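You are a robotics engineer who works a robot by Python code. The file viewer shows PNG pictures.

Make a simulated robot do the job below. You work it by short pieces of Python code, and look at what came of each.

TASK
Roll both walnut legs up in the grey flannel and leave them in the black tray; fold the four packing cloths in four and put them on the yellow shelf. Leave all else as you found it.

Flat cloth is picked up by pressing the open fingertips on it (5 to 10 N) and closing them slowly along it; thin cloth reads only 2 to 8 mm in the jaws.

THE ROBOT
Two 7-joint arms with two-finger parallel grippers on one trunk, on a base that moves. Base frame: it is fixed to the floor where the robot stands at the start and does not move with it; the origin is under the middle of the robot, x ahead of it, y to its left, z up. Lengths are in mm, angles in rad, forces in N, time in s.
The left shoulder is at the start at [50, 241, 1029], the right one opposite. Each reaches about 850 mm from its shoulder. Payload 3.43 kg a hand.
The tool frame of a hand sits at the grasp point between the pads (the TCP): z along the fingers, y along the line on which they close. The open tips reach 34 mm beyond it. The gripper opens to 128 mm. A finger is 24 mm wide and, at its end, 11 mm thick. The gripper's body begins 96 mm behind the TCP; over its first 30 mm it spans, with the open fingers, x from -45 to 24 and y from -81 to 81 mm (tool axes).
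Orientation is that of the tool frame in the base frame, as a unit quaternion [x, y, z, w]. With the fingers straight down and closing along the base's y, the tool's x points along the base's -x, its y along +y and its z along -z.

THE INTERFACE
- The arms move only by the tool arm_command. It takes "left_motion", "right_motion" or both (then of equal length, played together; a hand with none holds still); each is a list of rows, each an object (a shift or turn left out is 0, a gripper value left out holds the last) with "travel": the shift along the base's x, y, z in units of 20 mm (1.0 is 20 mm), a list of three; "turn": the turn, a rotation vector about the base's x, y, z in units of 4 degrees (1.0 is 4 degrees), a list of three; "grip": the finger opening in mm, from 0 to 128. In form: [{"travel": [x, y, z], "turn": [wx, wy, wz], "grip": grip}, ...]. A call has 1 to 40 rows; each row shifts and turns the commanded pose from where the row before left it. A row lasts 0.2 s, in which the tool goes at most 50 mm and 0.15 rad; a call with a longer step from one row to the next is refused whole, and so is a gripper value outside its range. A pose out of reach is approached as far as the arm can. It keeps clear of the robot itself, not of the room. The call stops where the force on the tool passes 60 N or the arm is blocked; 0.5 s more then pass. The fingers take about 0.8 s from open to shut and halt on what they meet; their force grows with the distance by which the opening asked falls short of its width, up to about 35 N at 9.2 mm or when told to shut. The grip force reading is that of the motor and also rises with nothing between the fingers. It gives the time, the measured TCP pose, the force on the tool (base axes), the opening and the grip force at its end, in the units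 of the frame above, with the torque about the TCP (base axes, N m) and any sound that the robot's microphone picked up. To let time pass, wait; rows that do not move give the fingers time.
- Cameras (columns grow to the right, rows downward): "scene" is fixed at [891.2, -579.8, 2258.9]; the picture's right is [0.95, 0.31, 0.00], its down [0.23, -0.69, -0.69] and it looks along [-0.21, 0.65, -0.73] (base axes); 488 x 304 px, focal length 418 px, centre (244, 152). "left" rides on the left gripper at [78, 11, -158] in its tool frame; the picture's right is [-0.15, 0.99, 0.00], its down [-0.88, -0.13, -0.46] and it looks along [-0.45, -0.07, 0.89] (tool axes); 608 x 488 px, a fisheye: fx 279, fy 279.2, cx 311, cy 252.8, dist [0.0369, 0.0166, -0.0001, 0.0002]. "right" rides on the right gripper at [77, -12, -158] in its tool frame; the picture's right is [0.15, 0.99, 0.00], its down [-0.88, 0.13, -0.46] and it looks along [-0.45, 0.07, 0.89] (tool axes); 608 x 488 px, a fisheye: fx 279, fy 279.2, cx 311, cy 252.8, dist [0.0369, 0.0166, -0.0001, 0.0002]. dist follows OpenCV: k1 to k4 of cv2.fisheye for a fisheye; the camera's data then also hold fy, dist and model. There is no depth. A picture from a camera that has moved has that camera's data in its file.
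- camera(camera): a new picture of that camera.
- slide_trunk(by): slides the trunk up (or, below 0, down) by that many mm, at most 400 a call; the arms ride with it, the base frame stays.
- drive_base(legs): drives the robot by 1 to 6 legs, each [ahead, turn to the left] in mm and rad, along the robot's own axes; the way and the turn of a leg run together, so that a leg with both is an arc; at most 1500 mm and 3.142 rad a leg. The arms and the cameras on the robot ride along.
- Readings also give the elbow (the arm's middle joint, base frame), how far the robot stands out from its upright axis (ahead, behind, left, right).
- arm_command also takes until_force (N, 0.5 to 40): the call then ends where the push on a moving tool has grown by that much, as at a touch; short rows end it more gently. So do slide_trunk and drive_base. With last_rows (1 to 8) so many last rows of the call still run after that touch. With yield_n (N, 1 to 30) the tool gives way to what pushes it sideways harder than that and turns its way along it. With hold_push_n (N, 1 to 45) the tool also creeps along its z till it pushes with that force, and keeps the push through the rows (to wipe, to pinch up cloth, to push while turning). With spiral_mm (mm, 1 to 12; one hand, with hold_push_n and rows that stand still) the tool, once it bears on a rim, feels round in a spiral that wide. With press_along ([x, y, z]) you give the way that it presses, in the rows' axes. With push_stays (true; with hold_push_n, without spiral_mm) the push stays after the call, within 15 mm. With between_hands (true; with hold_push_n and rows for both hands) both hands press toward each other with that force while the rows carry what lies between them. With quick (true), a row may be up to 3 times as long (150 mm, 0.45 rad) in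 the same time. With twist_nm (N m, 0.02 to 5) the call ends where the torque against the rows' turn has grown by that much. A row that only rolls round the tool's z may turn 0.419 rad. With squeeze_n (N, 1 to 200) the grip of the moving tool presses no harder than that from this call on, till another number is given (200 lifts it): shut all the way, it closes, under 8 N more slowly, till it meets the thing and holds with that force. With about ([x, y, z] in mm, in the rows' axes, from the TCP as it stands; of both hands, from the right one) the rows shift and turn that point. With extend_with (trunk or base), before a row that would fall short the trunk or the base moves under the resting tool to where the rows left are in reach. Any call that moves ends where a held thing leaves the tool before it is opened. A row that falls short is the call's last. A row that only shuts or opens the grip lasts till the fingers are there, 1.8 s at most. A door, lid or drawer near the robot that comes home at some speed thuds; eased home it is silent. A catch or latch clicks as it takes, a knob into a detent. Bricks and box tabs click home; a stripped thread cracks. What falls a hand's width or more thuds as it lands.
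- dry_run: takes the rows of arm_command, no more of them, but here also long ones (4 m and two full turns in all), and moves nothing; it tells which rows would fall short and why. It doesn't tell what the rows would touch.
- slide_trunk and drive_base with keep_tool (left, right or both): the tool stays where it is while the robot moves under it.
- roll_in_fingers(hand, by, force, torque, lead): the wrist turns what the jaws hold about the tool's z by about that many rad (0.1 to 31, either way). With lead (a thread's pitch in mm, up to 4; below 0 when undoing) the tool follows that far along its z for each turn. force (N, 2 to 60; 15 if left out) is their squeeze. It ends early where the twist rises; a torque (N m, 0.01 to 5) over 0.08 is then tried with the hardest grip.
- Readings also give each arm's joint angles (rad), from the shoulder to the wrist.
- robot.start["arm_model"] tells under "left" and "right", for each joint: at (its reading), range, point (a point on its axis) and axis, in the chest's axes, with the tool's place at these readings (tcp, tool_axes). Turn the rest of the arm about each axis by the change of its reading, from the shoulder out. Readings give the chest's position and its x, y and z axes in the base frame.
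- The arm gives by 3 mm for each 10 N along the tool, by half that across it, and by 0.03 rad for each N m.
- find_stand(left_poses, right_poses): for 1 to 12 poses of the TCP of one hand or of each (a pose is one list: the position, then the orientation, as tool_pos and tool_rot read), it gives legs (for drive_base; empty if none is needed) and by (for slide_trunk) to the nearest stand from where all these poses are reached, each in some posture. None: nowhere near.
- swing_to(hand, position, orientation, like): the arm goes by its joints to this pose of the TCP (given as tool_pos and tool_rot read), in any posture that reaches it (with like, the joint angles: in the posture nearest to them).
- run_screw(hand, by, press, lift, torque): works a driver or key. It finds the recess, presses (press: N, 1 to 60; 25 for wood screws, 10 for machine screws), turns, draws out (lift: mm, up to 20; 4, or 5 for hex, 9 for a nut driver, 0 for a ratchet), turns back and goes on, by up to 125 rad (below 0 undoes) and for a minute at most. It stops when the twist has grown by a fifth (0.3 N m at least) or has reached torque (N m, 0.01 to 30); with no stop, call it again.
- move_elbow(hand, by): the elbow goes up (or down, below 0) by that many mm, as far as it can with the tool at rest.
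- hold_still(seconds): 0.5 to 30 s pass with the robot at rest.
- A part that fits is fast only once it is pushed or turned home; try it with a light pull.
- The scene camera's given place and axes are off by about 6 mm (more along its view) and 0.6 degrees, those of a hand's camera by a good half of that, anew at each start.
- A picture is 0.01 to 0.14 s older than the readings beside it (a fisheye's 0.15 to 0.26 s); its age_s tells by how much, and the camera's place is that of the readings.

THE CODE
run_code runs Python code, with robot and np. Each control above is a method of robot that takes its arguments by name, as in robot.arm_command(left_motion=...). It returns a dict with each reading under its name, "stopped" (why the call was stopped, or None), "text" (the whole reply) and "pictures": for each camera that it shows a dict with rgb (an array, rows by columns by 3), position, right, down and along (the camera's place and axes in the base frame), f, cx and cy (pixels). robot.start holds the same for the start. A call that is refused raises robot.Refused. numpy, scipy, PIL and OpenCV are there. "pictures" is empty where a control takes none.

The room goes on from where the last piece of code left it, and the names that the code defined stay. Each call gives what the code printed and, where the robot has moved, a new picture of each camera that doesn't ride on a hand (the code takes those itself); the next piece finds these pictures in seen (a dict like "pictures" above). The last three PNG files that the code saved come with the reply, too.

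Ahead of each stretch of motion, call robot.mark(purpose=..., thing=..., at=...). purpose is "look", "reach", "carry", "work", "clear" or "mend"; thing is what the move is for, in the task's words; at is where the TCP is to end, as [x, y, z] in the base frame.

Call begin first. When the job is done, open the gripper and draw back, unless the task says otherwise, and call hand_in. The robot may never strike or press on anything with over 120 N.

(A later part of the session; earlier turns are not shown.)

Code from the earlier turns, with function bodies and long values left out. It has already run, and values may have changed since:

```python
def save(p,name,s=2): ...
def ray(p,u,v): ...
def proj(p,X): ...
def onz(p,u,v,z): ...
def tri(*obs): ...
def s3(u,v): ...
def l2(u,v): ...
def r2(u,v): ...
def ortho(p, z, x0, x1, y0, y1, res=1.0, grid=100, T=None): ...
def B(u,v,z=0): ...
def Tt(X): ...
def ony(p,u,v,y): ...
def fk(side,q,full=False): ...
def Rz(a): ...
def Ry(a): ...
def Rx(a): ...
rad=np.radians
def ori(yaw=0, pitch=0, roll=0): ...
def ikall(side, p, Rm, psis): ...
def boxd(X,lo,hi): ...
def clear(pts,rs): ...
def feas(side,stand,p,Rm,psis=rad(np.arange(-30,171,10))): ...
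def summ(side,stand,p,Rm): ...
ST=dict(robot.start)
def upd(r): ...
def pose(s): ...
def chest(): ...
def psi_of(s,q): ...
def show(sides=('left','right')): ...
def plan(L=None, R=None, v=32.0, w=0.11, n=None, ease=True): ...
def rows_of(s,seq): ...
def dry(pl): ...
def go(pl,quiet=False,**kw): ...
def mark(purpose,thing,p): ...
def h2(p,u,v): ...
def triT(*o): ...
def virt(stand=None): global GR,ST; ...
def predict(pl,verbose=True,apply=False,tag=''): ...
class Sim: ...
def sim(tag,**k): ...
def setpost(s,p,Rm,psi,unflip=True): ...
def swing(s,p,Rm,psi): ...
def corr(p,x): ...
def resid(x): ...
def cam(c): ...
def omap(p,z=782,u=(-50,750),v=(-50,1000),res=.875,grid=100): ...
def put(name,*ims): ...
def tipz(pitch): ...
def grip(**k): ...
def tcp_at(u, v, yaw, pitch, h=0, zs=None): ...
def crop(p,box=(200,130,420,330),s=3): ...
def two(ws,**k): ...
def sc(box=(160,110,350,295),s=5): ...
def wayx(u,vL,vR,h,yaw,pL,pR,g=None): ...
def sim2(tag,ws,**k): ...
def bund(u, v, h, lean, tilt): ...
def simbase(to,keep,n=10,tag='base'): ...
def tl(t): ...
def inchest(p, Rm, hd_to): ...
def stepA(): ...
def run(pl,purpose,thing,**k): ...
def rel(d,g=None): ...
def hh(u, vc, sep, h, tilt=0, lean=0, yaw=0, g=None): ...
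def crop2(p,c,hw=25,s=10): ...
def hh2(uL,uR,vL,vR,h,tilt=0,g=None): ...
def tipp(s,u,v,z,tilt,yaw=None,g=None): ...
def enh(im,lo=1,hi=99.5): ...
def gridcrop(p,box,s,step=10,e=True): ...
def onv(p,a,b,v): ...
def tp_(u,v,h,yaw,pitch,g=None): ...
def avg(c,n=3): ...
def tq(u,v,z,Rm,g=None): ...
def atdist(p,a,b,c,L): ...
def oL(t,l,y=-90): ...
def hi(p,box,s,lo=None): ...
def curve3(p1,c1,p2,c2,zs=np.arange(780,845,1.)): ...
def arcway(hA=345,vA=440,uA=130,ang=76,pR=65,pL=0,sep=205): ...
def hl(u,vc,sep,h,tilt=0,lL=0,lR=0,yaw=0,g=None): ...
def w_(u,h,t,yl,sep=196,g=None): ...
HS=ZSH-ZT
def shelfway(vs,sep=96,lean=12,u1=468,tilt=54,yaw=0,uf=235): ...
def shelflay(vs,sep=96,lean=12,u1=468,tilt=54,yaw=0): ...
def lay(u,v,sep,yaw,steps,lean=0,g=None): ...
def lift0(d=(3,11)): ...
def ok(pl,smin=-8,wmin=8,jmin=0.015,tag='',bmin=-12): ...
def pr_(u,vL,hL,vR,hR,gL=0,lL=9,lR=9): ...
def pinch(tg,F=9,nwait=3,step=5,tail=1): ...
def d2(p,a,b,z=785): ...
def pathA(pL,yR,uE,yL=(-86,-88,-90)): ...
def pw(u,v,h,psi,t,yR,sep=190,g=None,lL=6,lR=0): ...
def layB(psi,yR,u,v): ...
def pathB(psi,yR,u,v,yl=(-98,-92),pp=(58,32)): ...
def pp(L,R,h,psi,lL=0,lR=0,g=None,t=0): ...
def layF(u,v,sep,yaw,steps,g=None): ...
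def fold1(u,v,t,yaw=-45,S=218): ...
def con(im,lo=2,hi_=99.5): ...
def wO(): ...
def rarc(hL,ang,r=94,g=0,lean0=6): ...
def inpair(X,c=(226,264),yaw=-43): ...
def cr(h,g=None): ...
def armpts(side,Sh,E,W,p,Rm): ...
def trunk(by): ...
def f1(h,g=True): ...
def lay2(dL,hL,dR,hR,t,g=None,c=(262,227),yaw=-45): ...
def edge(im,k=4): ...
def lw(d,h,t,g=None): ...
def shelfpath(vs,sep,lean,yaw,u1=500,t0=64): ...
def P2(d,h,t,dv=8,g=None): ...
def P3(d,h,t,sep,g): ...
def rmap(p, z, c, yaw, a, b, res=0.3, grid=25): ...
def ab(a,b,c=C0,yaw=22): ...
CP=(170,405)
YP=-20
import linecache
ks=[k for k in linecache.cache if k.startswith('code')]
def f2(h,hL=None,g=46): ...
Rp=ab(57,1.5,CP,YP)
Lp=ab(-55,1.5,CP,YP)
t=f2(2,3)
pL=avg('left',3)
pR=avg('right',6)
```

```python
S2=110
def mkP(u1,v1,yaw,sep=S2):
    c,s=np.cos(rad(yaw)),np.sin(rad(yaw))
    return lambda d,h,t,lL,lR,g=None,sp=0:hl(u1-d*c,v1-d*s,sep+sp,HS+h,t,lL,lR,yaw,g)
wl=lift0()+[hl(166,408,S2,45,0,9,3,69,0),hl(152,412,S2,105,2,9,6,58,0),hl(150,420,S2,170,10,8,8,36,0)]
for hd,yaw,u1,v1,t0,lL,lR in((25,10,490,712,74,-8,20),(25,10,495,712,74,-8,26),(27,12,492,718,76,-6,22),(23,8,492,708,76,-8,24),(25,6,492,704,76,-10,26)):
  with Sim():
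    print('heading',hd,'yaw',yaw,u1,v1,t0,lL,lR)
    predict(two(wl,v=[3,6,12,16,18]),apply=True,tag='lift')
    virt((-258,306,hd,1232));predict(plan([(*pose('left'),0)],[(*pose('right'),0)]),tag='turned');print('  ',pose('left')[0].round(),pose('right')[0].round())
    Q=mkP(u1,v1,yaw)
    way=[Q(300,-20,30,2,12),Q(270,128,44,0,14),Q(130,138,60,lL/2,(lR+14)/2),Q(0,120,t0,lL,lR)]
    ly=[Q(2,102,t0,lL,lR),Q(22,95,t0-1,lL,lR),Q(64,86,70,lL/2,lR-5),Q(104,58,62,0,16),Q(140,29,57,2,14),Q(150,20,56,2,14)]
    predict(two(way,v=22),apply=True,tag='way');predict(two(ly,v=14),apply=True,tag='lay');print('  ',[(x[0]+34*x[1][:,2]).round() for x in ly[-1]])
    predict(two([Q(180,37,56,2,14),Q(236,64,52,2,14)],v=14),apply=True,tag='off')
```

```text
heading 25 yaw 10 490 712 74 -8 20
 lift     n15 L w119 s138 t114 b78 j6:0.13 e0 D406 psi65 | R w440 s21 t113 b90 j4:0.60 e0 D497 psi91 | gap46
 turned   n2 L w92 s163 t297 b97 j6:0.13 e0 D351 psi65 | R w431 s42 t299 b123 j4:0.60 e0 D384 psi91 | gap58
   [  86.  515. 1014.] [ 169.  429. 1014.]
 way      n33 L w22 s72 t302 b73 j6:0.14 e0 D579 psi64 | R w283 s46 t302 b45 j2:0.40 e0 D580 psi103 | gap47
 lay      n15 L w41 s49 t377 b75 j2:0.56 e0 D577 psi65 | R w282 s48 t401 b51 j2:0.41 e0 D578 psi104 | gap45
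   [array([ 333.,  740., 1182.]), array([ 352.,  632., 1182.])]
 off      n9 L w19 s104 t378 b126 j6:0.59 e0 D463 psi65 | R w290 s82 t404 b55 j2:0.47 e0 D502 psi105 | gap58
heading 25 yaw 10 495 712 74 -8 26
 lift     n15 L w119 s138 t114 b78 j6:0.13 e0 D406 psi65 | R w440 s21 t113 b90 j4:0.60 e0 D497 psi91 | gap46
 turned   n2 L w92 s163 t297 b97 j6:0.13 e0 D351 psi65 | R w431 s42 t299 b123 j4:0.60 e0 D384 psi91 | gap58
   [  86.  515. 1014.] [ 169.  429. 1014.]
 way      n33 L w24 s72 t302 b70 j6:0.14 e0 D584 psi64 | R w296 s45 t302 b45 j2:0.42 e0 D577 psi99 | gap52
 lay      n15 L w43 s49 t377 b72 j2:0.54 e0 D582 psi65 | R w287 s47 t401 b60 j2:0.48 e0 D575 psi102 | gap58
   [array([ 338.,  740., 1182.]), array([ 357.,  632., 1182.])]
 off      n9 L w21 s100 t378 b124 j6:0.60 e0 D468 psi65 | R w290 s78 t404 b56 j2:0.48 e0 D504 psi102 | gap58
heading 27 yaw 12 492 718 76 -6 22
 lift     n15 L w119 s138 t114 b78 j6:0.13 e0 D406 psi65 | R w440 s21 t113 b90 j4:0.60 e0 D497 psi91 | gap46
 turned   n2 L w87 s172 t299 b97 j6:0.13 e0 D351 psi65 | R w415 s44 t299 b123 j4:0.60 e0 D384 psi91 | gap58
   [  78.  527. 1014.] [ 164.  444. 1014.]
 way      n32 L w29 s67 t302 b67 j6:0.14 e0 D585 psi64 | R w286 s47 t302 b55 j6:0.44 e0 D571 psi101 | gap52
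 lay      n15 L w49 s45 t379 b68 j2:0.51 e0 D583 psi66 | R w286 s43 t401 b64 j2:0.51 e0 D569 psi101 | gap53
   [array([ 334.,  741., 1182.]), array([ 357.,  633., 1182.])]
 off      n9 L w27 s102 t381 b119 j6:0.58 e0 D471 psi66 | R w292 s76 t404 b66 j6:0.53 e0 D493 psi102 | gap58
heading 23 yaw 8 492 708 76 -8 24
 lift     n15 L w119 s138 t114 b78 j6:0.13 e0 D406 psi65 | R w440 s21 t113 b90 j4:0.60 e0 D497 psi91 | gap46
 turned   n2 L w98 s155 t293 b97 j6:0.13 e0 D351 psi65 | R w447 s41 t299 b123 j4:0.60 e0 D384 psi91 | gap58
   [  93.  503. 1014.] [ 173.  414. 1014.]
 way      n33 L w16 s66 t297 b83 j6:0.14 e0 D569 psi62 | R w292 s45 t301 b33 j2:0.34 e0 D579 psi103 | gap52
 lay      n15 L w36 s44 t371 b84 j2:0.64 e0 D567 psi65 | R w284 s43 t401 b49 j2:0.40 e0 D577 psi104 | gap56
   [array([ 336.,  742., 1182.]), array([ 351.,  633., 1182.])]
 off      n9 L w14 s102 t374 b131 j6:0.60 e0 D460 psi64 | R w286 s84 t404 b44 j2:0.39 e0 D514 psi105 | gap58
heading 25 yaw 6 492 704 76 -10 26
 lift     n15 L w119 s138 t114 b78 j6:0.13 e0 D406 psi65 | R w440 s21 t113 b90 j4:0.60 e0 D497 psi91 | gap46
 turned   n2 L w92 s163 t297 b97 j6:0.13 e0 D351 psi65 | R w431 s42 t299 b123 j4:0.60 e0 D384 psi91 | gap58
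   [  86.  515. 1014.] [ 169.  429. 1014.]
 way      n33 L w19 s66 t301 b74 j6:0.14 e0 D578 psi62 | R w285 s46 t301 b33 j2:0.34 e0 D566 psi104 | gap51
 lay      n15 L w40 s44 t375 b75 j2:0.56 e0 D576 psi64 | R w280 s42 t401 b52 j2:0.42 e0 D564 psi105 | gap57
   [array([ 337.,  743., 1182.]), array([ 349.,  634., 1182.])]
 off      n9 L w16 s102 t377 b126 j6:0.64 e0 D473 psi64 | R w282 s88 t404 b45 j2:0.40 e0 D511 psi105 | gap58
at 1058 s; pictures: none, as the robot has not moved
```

```python
run(two(wl,v=[3,6,12,16,18]),'work','purple packing cloth')
pL=avg('left',3);pR=avg('right',3);ps=avg('scene',4)
put('a.png',crop(pL,(170,120,470,340),2),crop(pR,(170,120,470,340),2));put('b.png',crop(ps,(165,130,255,220),10))
```

```text
n15 L w119 s138 t114 b78 j6:0.13 e0 D406 psi65 | R w440 s21 t113 b90 j4:0.60 e0 D497 psi91 | gap46
 dry: every row is in reach
t 1061.3 stopped None chest [-258.  306. 1202.] hd 17.0 out [500.0, 280.0, 420.0, 460.0]
  left [109.2 467.  977.4] z [ 0.22  0.   -0.98] y [0.79 0.58 0.18] w 4.0 gf 5.9 F [ 0.8  0.6 -0.4] elb [ -44.  742. 1140.] psi 75 q [ 1.34  0.44 -1.32  2.06  1.24 -1.74  0.29]
  right [180.6 366.8 978.7] z [ 0.05  0.21 -0.98] y [-0.79 -0.58 -0.17] w 2.9 gf 34.6 F [ 0.6  0.6 -2.5] elb [ 162.   18. 1211.] psi 91 q [ 1.61  0.6  -1.59  1.92  1.54 -1.36 -0.59]
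  >> ["left joints allow a turn about the tool's z of: [3.316, -2.793]", "right joints allow a turn about the tool's z of: [3.491, -2.269]", 'stops so far: 3, the hardest at 65 N']
at 1062 s; pictures: scene, a.png, b.png
```

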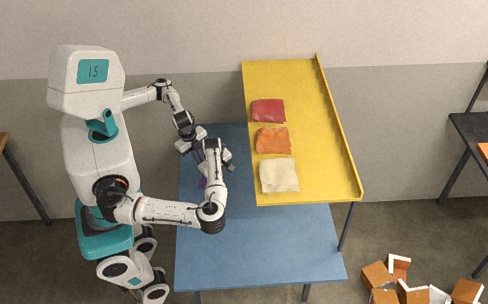

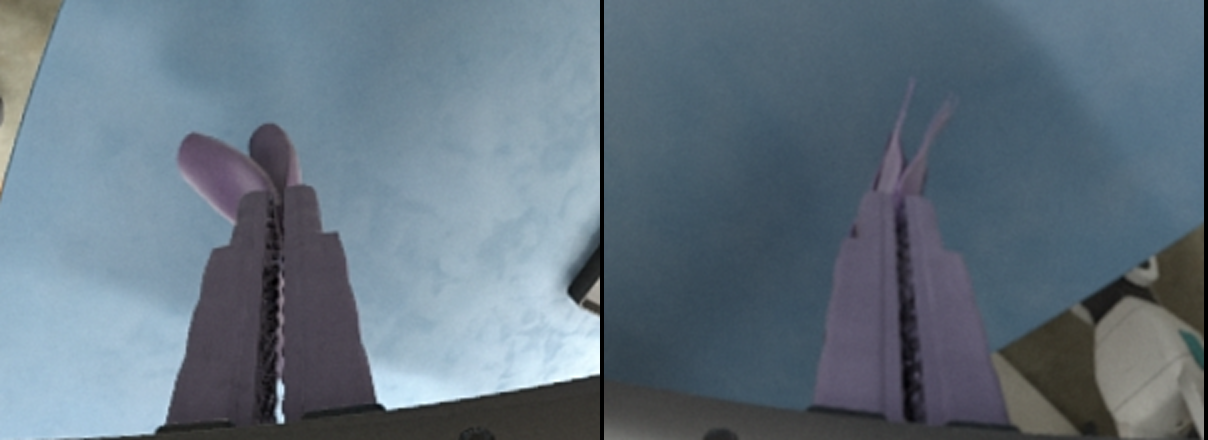

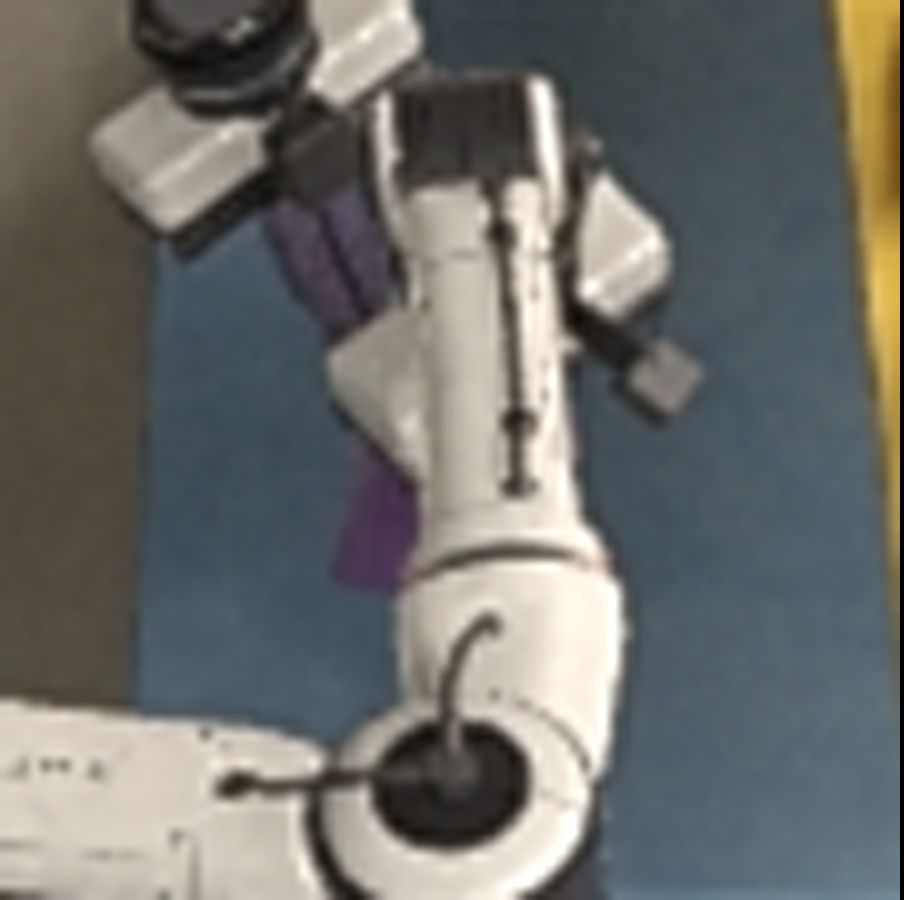

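```python
def elbtrace(pl):
    out=[]
    with Sim():
        for i in range(0,len(pl['left']),3):
            predict({s:pl[s][i:i+3] for s in pl},verbose=False,apply=True)
            C,Rc=chest();p,Rm,pts,ax=fk('left',np.array(ST['left_joint angles']),True);out.append((C+Rc@pts[3]).round().astype(int).tolist())
    return out
for hd,yaw,u1,v1,t0,lL,lR in((27,12,494,718,76,-6,22),(29,12,494,718,76,-6,22),(29,10,494,714,76,-8,24)):
  with Sim():
    print('heading',hd,'yaw',yaw,u1,v1,t0,lL,lR)
    virt((-258,306,hd,1232));predict(plan([(*pose('left'),0)],[(*pose('right'),0)]),tag='turned');print('  ',pose('left')[0].round(),pose('right')[0].round())
    Q=mkP(u1,v1,yaw)
    way=[hl(170,520,S2,HS-20,28,4,10,30),hl(225,580,S2,HS+132,44,2,12,20),hl(365,672,S2,HS+146,60,lL/2,(lR+12)/2,14),Q(0,122,t0,lL,lR)]
    ly=[Q(2,102,t0,lL,lR),Q(22,95,t0-1,lL,lR),Q(64,86,70,lL/2,lR-5),Q(104,58,62,0,16),Q(140,29,57,2,14),Q(150,20,56,2,14)]
    pl=two(way,v=22);print(elbtrace(pl))
    predict(pl,apply=True,tag='way');predict(two(ly,v=14),apply=True,tag='lay');print('  ',[(x[0]+34*x[1][:,2]).round() for x in ly[-1]])
    predict(two([Q(180,37,56,2,14),Q(226,64,54,2,14)],v=14),apply=True,tag='off')
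```

```text
heading 27 yaw 12 494 718 76 -6 22
 turned   n2 L w72 s174 t292 b105 j6:0.27 e0 D349 psi75 | R w416 s44 t294 b123 j4:0.60 e0 D383 psi91 | gap60
   [  76.  529. 1007.] [ 163.  442. 1009.]
[[-113, 770, 1200], [-108, 768, 1237], [-110, 766, 1270], [-118, 766, 1302], [-129, 767, 1325], [-136, 775, 1321], [-131, 775, 1310], [-117, 765, 1300], [-97, 749, 1287], [-69, 719, 1271], [-56, 698, 1267]]
 way      n32 L w69 s69 t300 b67 j6:0.14 e0 D587 psi73 | R w286 s47 t302 b63 j6:0.43 e0 D572 psi98 | gap53
 lay      n15 L w43 s44 t402 b69 j2:0.52 e0 D585 psi74 | R w286 s43 t401 b64 j2:0.51 e0 D571 psi99 | gap53
   [array([ 336.,  741., 1182.]), array([ 359.,  633., 1182.])]
 off      n8 L w22 s101 t405 b122 j6:0.72 e0 D472 psi74 | R w292 s75 t404 b67 j6:0.53 e0 D494 psi100 | gap58
heading 29 yaw 12 494 718 76 -6 22
 turned   n2 L w68 s183 t292 b105 j6:0.27 e0 D349 psi75 | R w400 s46 t294 b123 j4:0.60 e0 D383 psi91 | gap60
   [  68.  540. 1007.] [ 158.  457. 1009.]
[[-126, 772, 1200], [-118, 767, 1237], [-117, 763, 1271], [-124, 762, 1304], [-135, 763, 1327], [-142, 770, 1323], [-137, 770, 1312], [-121, 759, 1302], [-100, 741, 1290], [-72, 706, 1275], [-57, 681, 1272]]
 way      n32 L w69 s69 t300 b56 j6:0.16 e0 D596 psi73 | R w286 s49 t302 b72 j6:0.42 e0 D564 psi98 | gap51
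 lay      n15 L w49 s44 t402 b58 j2:0.44 e0 D594 psi74 | R w286 s43 t401 b73 j2:0.57 e0 D562 psi99 | gap53
   [array([ 336.,  741., 1182.]), array([ 359.,  633., 1182.])]
 off      n8 L w27 s101 t405 b116 j6:0.74 e0 D481 psi74 | R w292 s75 t403 b73 j6:0.51 e0 D486 psi100 | gap58
heading 29 yaw 10 494 714 76 -8 24
 turned   n2 L w68 s183 t292 b105 j6:0.27 e0 D349 psi75 | R w400 s46 t294 b123 j4:0.60 e0 D383 psi91 | gap60
   [  68.  540. 1007.] [ 158.  457. 1009.]
[[-126, 772, 1200], [-118, 767, 1238], [-117, 763, 1271], [-124, 762, 1304], [-135, 763, 1327], [-142, 770, 1323], [-136, 769, 1313], [-120, 757, 1304], [-99, 739, 1291], [-70, 704, 1276], [-55, 678, 1272]]
 way      n32 L w69 s68 t300 b55 j6:0.16 e0 D596 psi73 | R w290 s49 t302 b75 j6:0.42 e0 D559 psi98 | gap51
 lay      n15 L w47 s44 t402 b56 j2:0.43 e0 D595 psi75 | R w285 s43 t401 b73 j2:0.58 e0 D558 psi98 | gap55
   [array([ 337.,  742., 1182.]), array([ 356.,  634., 1182.])]
 off      n8 L w24 s101 t405 b118 j6:0.78 e0 D484 psi74 | R w288 s79 t403 b68 j6:0.47 e0 D489 psi100 | gap58
at 1062 s; pictures: none, as the robot has not moved
```

```python
hd,yaw,u1,v1,t0,lL,lR=27,12,494,718,76,-6,22
Q=mkP(u1,v1,yaw)
way=[hl(170,520,S2,HS-20,28,4,10,30),hl(225,580,S2,HS+132,44,2,12,20),hl(365,672,S2,HS+146,60,lL/2,(lR+12)/2,14),Q(0,124,t0,lL,lR)]
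mark('carry','purple packing cloth',way[-1][0][0])
r=upd(robot.drive_base(legs=[[0,rad(10)]]));show()
if r['stopped']:raise SystemExit('stopped')
trunk(1232-chest()[0][2])
pl=two(way,v=22);print(elbtrace(pl));print(ok(pl))
```

```text
t 1063.0 stopped None chest [-258.  306. 1202.] hd 26.7 out [500.0, 280.0, 420.0, 460.0]
  left [ 77.7 527.1 977.5] z [ 0.21  0.04 -0.98] y [0.69 0.71 0.17] w 4.0 gf 5.7 F [ 2.2  1.2 -1.5] elb [-120.  772. 1140.] psi 75 q [ 1.34  0.43 -1.31  2.05  1.24 -1.74  0.29]
  right [164.6 439.9 978.2] z [ 0.02  0.21 -0.98] y [-0.68 -0.71 -0.17] w 2.9 gf 34.8 F [ 0.7 -0.1 -2.1] elb [ 204.   93. 1210.] psi 91 q [ 1.6   0.6  -1.59  1.91  1.54 -1.36 -0.6 ]
  >> ['stops so far: 3, the hardest at 65 N']
 trunk way: shelf clearance 41
t 1064.0 stopped None chest [-258.  306. 1229.] hd 26.7 out [500.0, 280.0, 420.0, 460.0]
  left [  77.9  527.  1004.8] z [ 0.21  0.04 -0.98] y [0.68 0.71 0.18] w 4.0 gf 6.4 F [ 3.2 -0.2 -2.1] elb [-120.  772. 1168.] psi 75 q [ 1.34  0.43 -1.32  2.05  1.24 -1.74  0.29]
  right [ 164.7  440.1 1005.3] z [ 0.01  0.21 -0.98] y [-0.69 -0.71 -0.16] w 2.9 gf 35.2 F [ 0.1  0.3 -1.6] elb [ 204.   93. 1238.] psi 91 q [ 1.61  0.6  -1.59  1.91  1.54 -1.36 -0.6 ]
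  >> ['right hand out of reach, approached as far as the arm can: row 1', 'stops so far: 3, the hardest at 65 N']
[[-111, 769, 1198], [-106, 767, 1235], [-109, 766, 1268], [-117, 766, 1300], [-128, 767, 1324], [-135, 774, 1320], [-131, 775, 1309], [-116, 766, 1299], [-96, 749, 1286], [-69, 719, 1270], [-55, 698, 1266]]
          n32 L w69 s71 t298 b68 j6:0.14 e0 D587 psi73 | R w286 s45 t299 b61 j6:0.44 e0 D575 psi98 | gap53
 dry: every row is in reach
True
at 1064 s; pictures: scene
```

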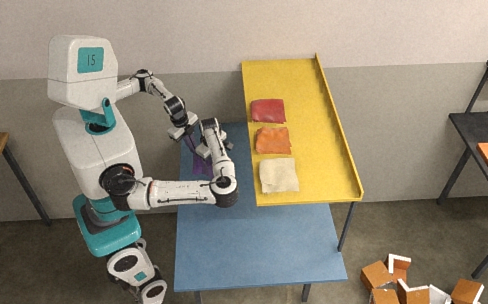

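```python
way=[hl(170,525,S2,HS-20,28,4,10,30),hl(225,598,S2,HS+134,44,2,12,20),hl(362,686,S2,HS+150,60,lL/2,(lR+12)/2,14),Q(0,126,t0,lL,lR)]
run(two(way,v=22),'carry','purple packing cloth')
ps=avg('scene',5);pL=avg('left',3);pR=avg('right',3)
put('a.png',gridcrop(pL,(160,130,380,340),3,20,False),gridcrop(pR,(260,130,480,340),3,20,False));put('b.png',gridcrop(ps,(235,40,335,135),10,5,False))
```

```text
n32 L w62 s73 t298 b67 j6:0.14 e0 D588 psi72 | R w286 s45 t299 b61 j6:0.44 e0 D575 psi99 | gap53
 dry: every row is in reach
t 1071.6 stopped None chest [-258.  306. 1230.] hd 26.7 out [880.0, 280.0, 330.0, 310.0]
  left [ 451.8  761.5 1297.5] z [ 0.92  0.3  -0.24] y [0.23 0.05 0.97] w 3.6 gf 5.4 F [ 0.5  1.6 -1.7] elb [ -57.  699. 1275.] psi 77 q [ 1.7   0.12 -1.31  0.69  0.74 -0.65 -0.91]
  right [ 478.5  645.2 1296. ] z [ 0.8   0.55 -0.23] y [-0.24 -0.05 -0.97] w 2.9 gf 35.2 F [-0.6  0.1 -2.5] elb [ 167.  244. 1303.] psi 97 q [ 1.81  0.08 -1.61  0.82  0.74 -0.71 -0.43]
  >> ["left joints allow a turn about the tool's z of: [2.269, -4.712]", "right joints allow a turn about the tool's z of: [4.189, -2.967]", 'stops so far: 3, the hardest at 65 N']
at 1072 s; pictures: scene, a.png, b.png
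```

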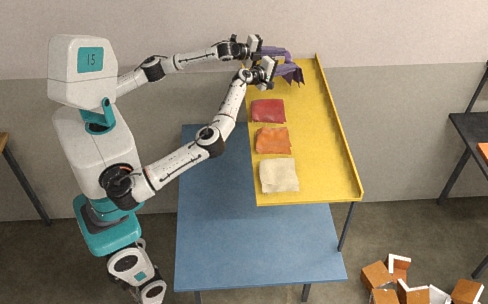

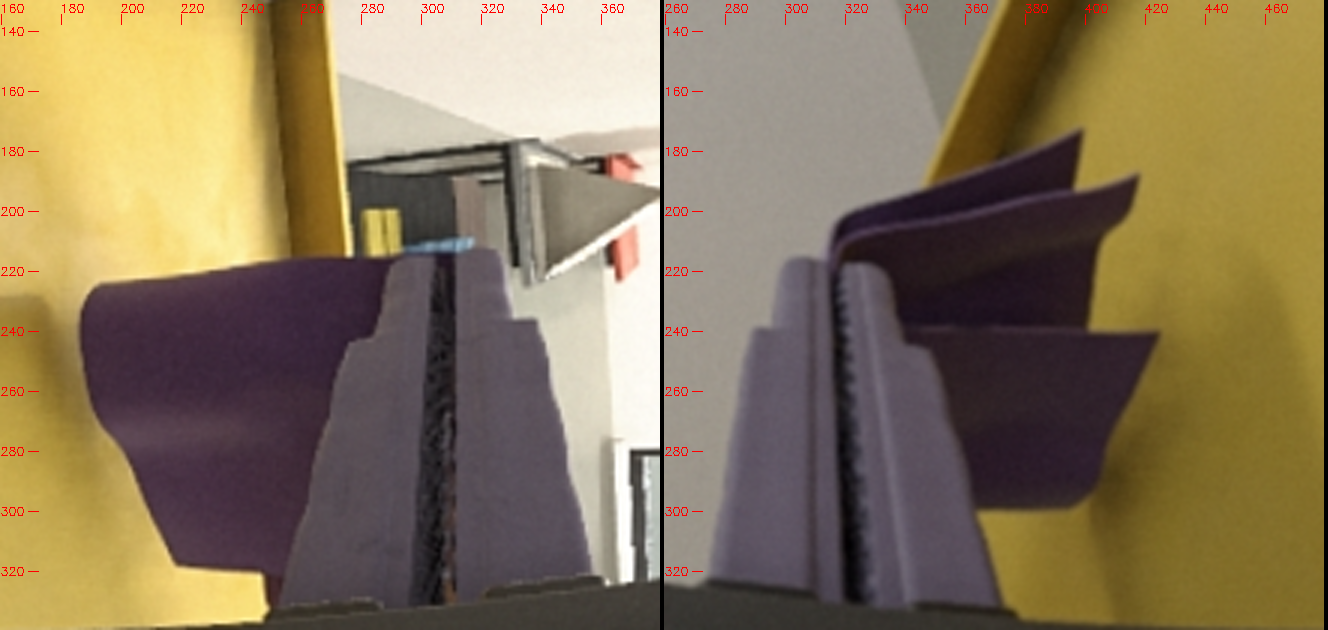

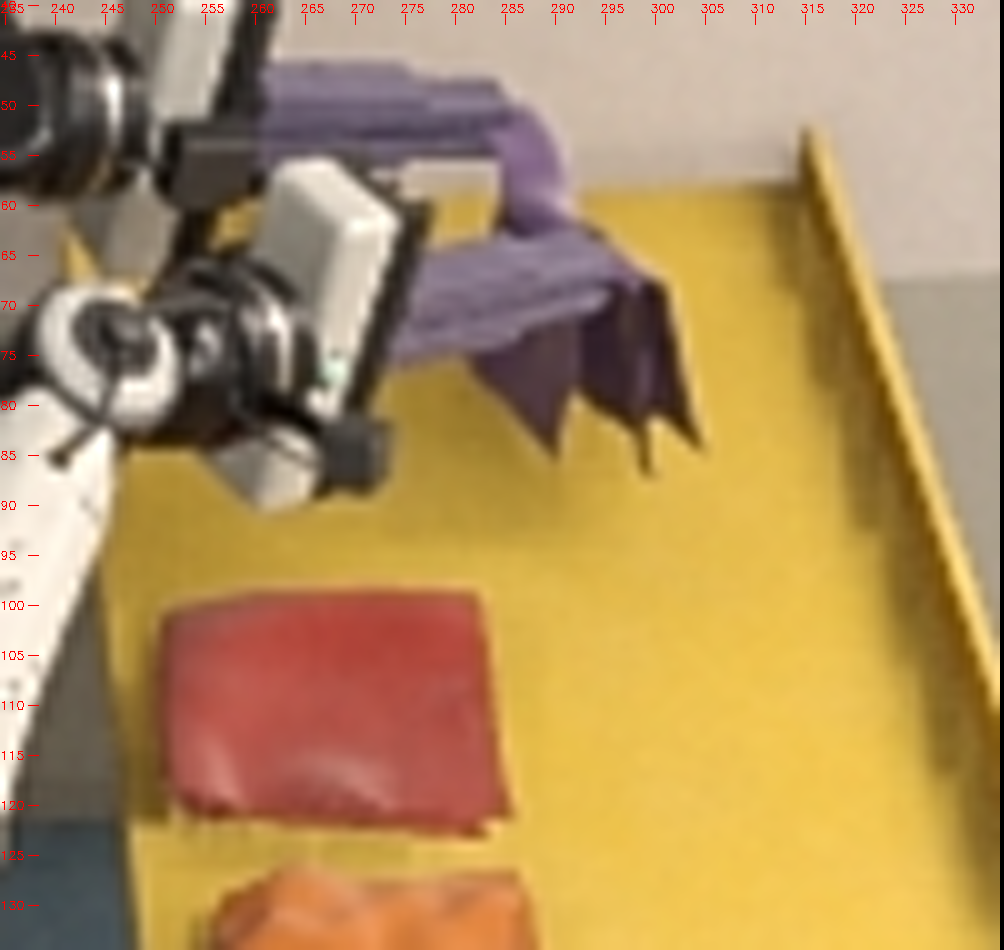

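```python
for nm,o in dict(nearhem=((pR,424,241),(ps,290,85.5)),nearhem2=((pR,417.5,188),(ps,299.5,87)),farhem=((pR,399,173),(ps,304.5,84.5)),lobe=((pL,198,272),(pR,402,295)),lobe2=((pL,189,250),(pR,397,298)),hemL=((pL,217,318),(pR,424,241))).items():
    X,e=triT(*o);print(nm,X-[0,0,1162],e)
print([(x[0]+34*x[1][:,2]).round()-[0,0,1162] for x in (pose('left'),pose('right'))])
```

```text
nearhem [506.5 686.7  12.5] [1.9, 1.9]
nearhem2 [538.7 648.   30.8] [0.4, 0.4]
farhem [559.  650.8  40.8] [0.8, 0.8]
lobe [473.2 741.9  23.1] [0.8, 0.8]
lobe2 [475.6 762.   16.7] [0.9, 0.9]
hemL [504.8 686.4  13.3] [2.1, 2.1]
[array([483., 772., 127.]), array([506., 664., 126.])]
at 1072 s; pictures: none, as the robot has not moved
```

```python
ly1=[Q(3,113,t0+1,lL,lR),Q(26,103,t0,lL,lR),Q(66,91,71,lL/2,lR-4)]
run(two(ly1,v=[10,15,16]),'carry','purple packing cloth')
ps=avg('scene',5);pL=avg('left',3);pR=avg('right',3)
put('a.png',gridcrop(pL,(160,130,380,340),3,20,False),gridcrop(pR,(260,130,480,340),3,20,False));put('b.png',gridcrop(ps,(235,40,335,135),10,5,False))
```

```text
n8 L w79 s50 t412 b69 j2:0.53 e0 D586 psi78 | R w285 s48 t403 b62 j2:0.49 e0 D574 psi98 | gap55
 dry: every row is in reach
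t 1074.0 stopped None chest [-258.  306. 1229.] hd 26.7 out [810.0, 280.0, 410.0, 330.0]
  left [ 386.5  748.9 1263.8] z [ 0.91  0.25 -0.33] y [0.32 0.07 0.94] w 3.6 gf 5.8 F [0.1 1.8 0.8] elb [-108.  767. 1260.] psi 80 q [ 1.66  0.4  -1.34  1.19  0.76 -0.85 -0.78]
  right [ 412.7  634.1 1263.8] z [ 0.81  0.5  -0.3 ] y [-0.32 -0.06 -0.95] w 2.9 gf 34.5 F [ 0.4 -0.7 -1.2] elb [ 176.  221. 1308.] psi 99 q [ 1.83  0.16 -1.64  1.18  0.67 -1.   -0.19]
  >> ["left joints allow a turn about the tool's z of: [2.967, -4.712]", "right joints allow a turn about the tool's z of: [4.014, -3.316]", 'stops so far: 3, the hardest at 65 N']
at 1074 s; pictures: scene, a.png, b.png
```

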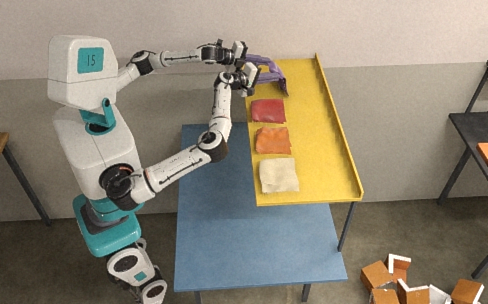

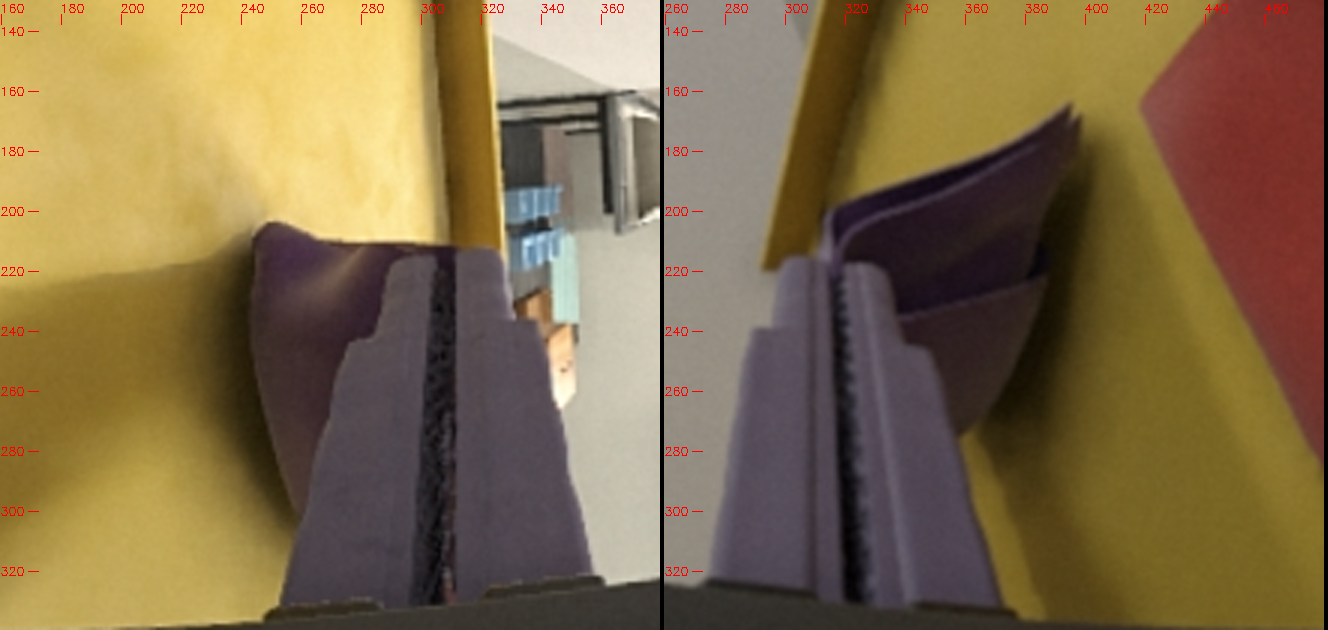

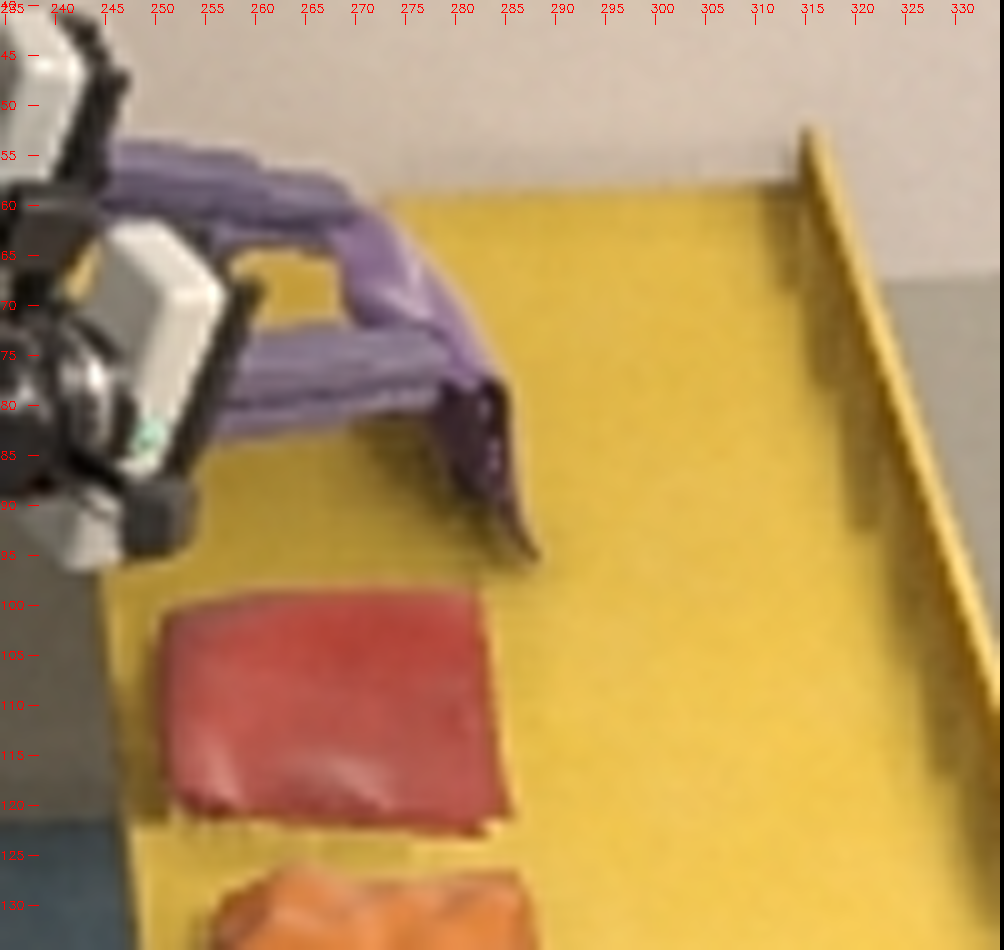

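```python
def Q2(d,h,t,lL,lR,dv,g=None,sp=0):
    return tuple((p+[0,dv,0],R,g) for p,R,_ in Q(d,h,t,lL,lR,g,sp))
ly2=[Q2(104,61,63,0,16,5),Q2(139,30,57,2,14,10),Q2(149,20,56,2,14,11)]
pl=two(ly2,v=[16,14,8]);print(elbtrace(pl))
run(pl,'carry','purple packing cloth')
pL=avg('left',5);pR=avg('right',5);ps=avg('scene',6)
put('a.png',crop(pL,(220,130,420,330),3),crop(pR,(200,130,400,330),3));put('b.png',omap(ps,1168,(280,560),(440,880),.4,25))
```

```text
[[-126, 782, 1260], [-146, 798, 1255], [-157, 806, 1251], [-158, 807, 1251]]
          n10 L w38 s60 t402 b103 j2:0.82 e0 D523 psi80 | R w279 s49 t401 b64 j2:0.51 e0 D528 psi99 | gap56
 dry: every row is in reach
t 1076.4 stopped None chest [-258.  306. 1231.] hd 26.7 out [740.0, 280.0, 470.0, 310.0]
  left [ 309.   747.5 1201.2] z [ 0.82  0.14 -0.55] y [0.54 0.11 0.83] w 3.6 gf 5.1 F [ 0.5  1.2 -1. ] elb [-159.  807. 1249.] psi 79 q [ 1.62  0.61 -1.32  1.46  1.04 -1.02 -0.91]
  right [ 334.8  629.9 1200.3] z [ 0.74  0.4  -0.54] y [-0.55 -0.12 -0.83] w 2.5 gf 34.6 F [-0.9  0.6 -1.5] elb [ 170.  235. 1307.] psi 99 q [ 1.82  0.11 -1.61  1.31  0.87 -1.27 -0.12]
  >> ["left joints allow a turn about the tool's z of: [2.269, -4.887]", "right joints allow a turn about the tool's z of: [3.84, -3.142]", 'stops so far: 3, the hardest at 65 N']
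at 1076 s; pictures: scene, a.png, b.png
```

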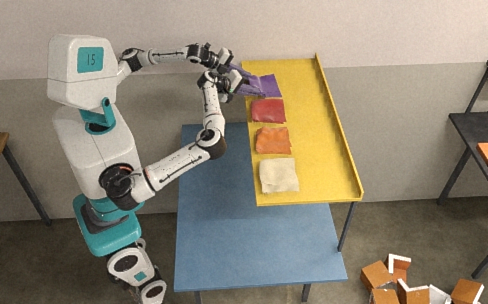

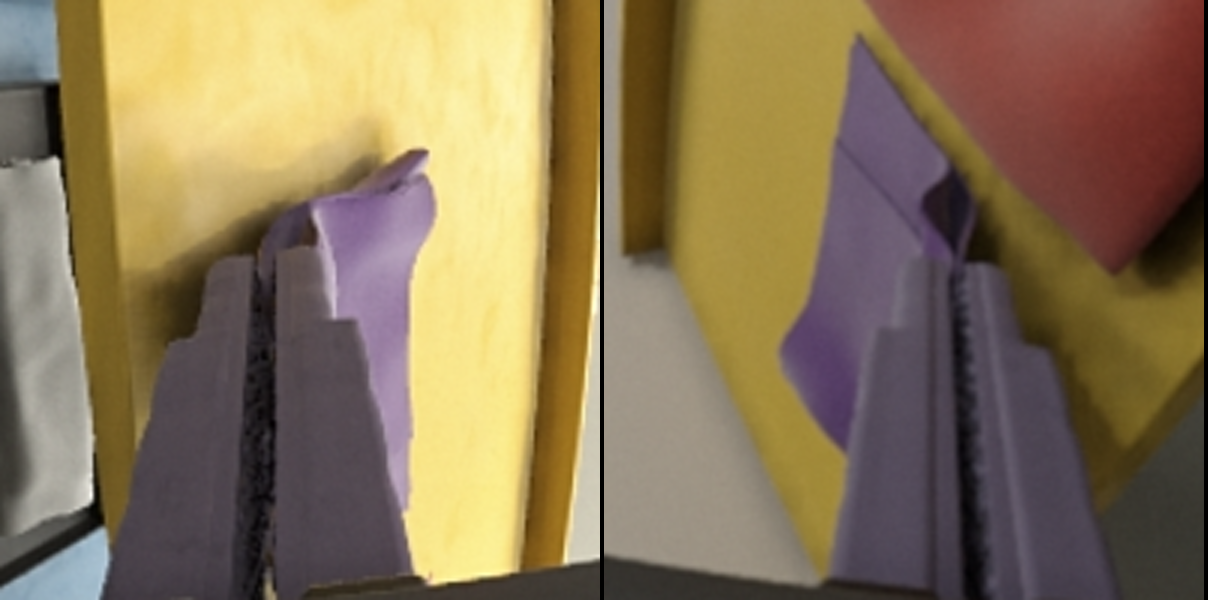

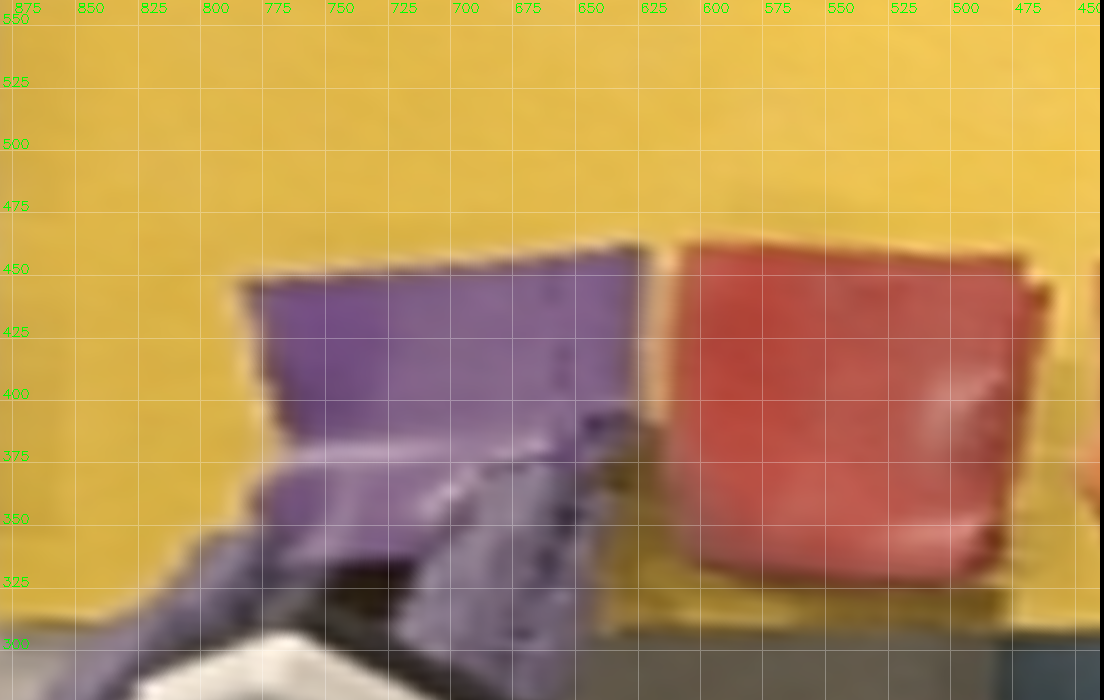

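```python
def Q3(dL,dR,h,t,dv,g,sp=0):
    a=Q2(dL,h,t,2,14,dv,g,sp)[0];b=Q2(dR,h,t,2,14,dv,g,sp)[1];rz=Rz(np.arctan2(dL-dR,S2))
    return ((a[0],rz@a[1],g),(b[0],rz@b[1],g))
run(two([Q3(150,158,19,56,12,0)],v=6),'carry','purple packing cloth',quiet=True)
pL=avg('left',4);pR=avg('right',4)
put('a.png',crop(pL,(220,130,420,330),3),crop(pR,(200,130,400,330),3))
ws=[Q3(149,157,20,56,12,17),Q3(178,186,37,56,12,17,4),Q3(226,232,66,54,-10,17,16)]
pl=two(ws,v=[8,10,16]);print(elbtrace(pl));print(ok(pl))
```

```text
n3 L w35 s95 t401 b125 j6:1.00 e0 D484 psi79 | R w276 s71 t400 b59 j2:0.47 e0 D511 psi100 | gap59
 dry: every row is in reach
[[-170, 814, 1249], [-189, 823, 1257], [-201, 827, 1269], [-202, 827, 1271]]
          n10 L w18 s95 t402 b126 j4:0.78 e0 D485 psi79 | R w276 s77 t401 b58 j6:0.46 e0 D512 psi100 | gap59
 dry: every row is in reach
True
at 1077 s; pictures: scene, a.png
```

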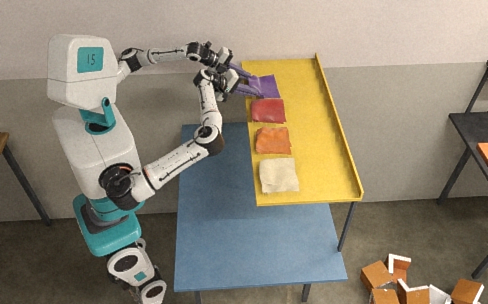

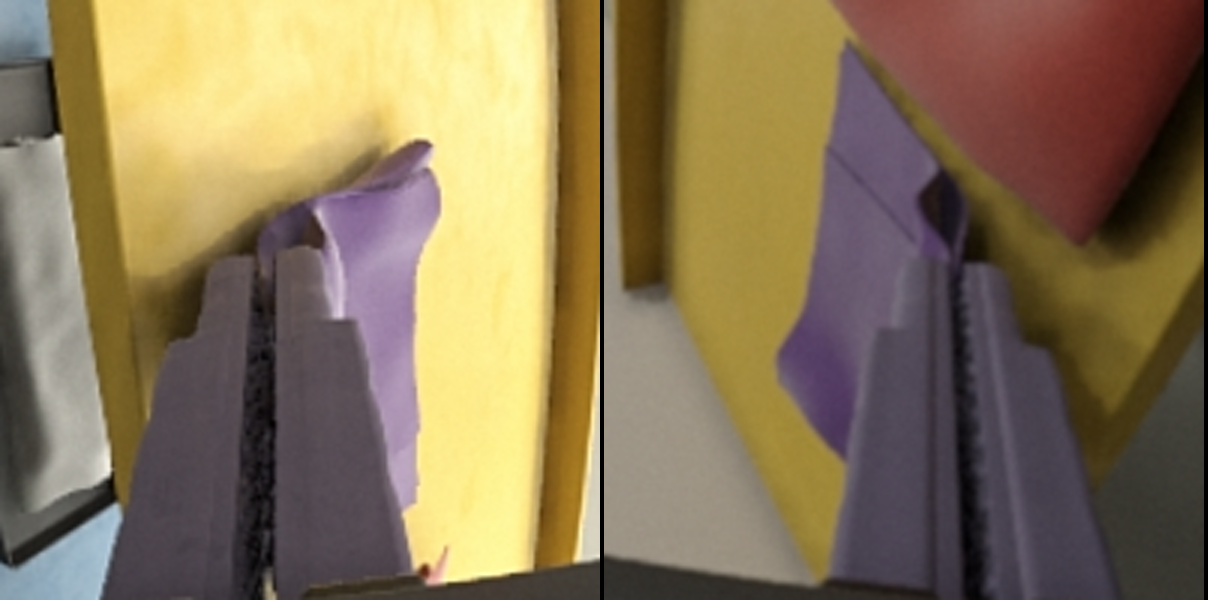

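```python
ws=[Q3(149,157,20,56,12,17),Q3(177,185,37,56,8,17,4),Q3(218,224,76,54,-36,17,16)]
pl=two(ws,v=[8,10,16]);print(elbtrace(pl))
for s in pl: pl[s]=[(*pose(s),17)]+[pl[s][0]]+pl[s]
run(pl,'clear','purple packing cloth')
ps=avg('scene',10);pL=avg('left',4);pR=avg('right',4)
put('a.png',crop(pL,(250,130,420,320),3.5),crop(pR,(210,130,380,320),3.5));put('b.png',omap(ps,1168,(280,560),(440,880),.4,25));put('c.png',pL['rgb'],pR['rgb'])
```

```text
[[-169, 814, 1249], [-185, 821, 1258], [-187, 820, 1272], [-185, 818, 1280]]
          n13 L w24 s95 t402 b126 j6:0.78 e0 D485 psi79 | R w276 s77 t401 b59 j6:0.45 e0 D512 psi100 | gap59
 dry: every row is in reach
t 1080.9 stopped None chest [-258.  306. 1229.] hd 26.7 out [660.0, 280.0, 490.0, 350.0]
  left [ 240.3  693.3 1257.7] z [ 0.8   0.09 -0.59] y [0.58 0.1  0.81] w 16.6 gf 0.0 F [ 1.8 -0.8 -0.6] elb [-186.  818. 1282.] psi 80 q [ 1.76  0.7  -1.28  1.72  1.17 -1.22 -0.81]
  right [ 263.   560.3 1257.4] z [ 0.74  0.36 -0.57] y [-0.58 -0.08 -0.81] w 16.6 gf 0.0 F [-1.5  0.4 -1.9] elb [ 173.  190. 1347.] psi 100 q [ 1.96  0.25 -1.5   1.66  1.   -1.55  0.02]
  >> ["left joints allow a turn about the tool's z of: [2.269, -4.712]", "right joints allow a turn about the tool's z of: [3.84, -3.142]", 'stops so far: 3, the hardest at 65 N']
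at 1081 s; pictures: scene, a.png, b.png, c.png
```

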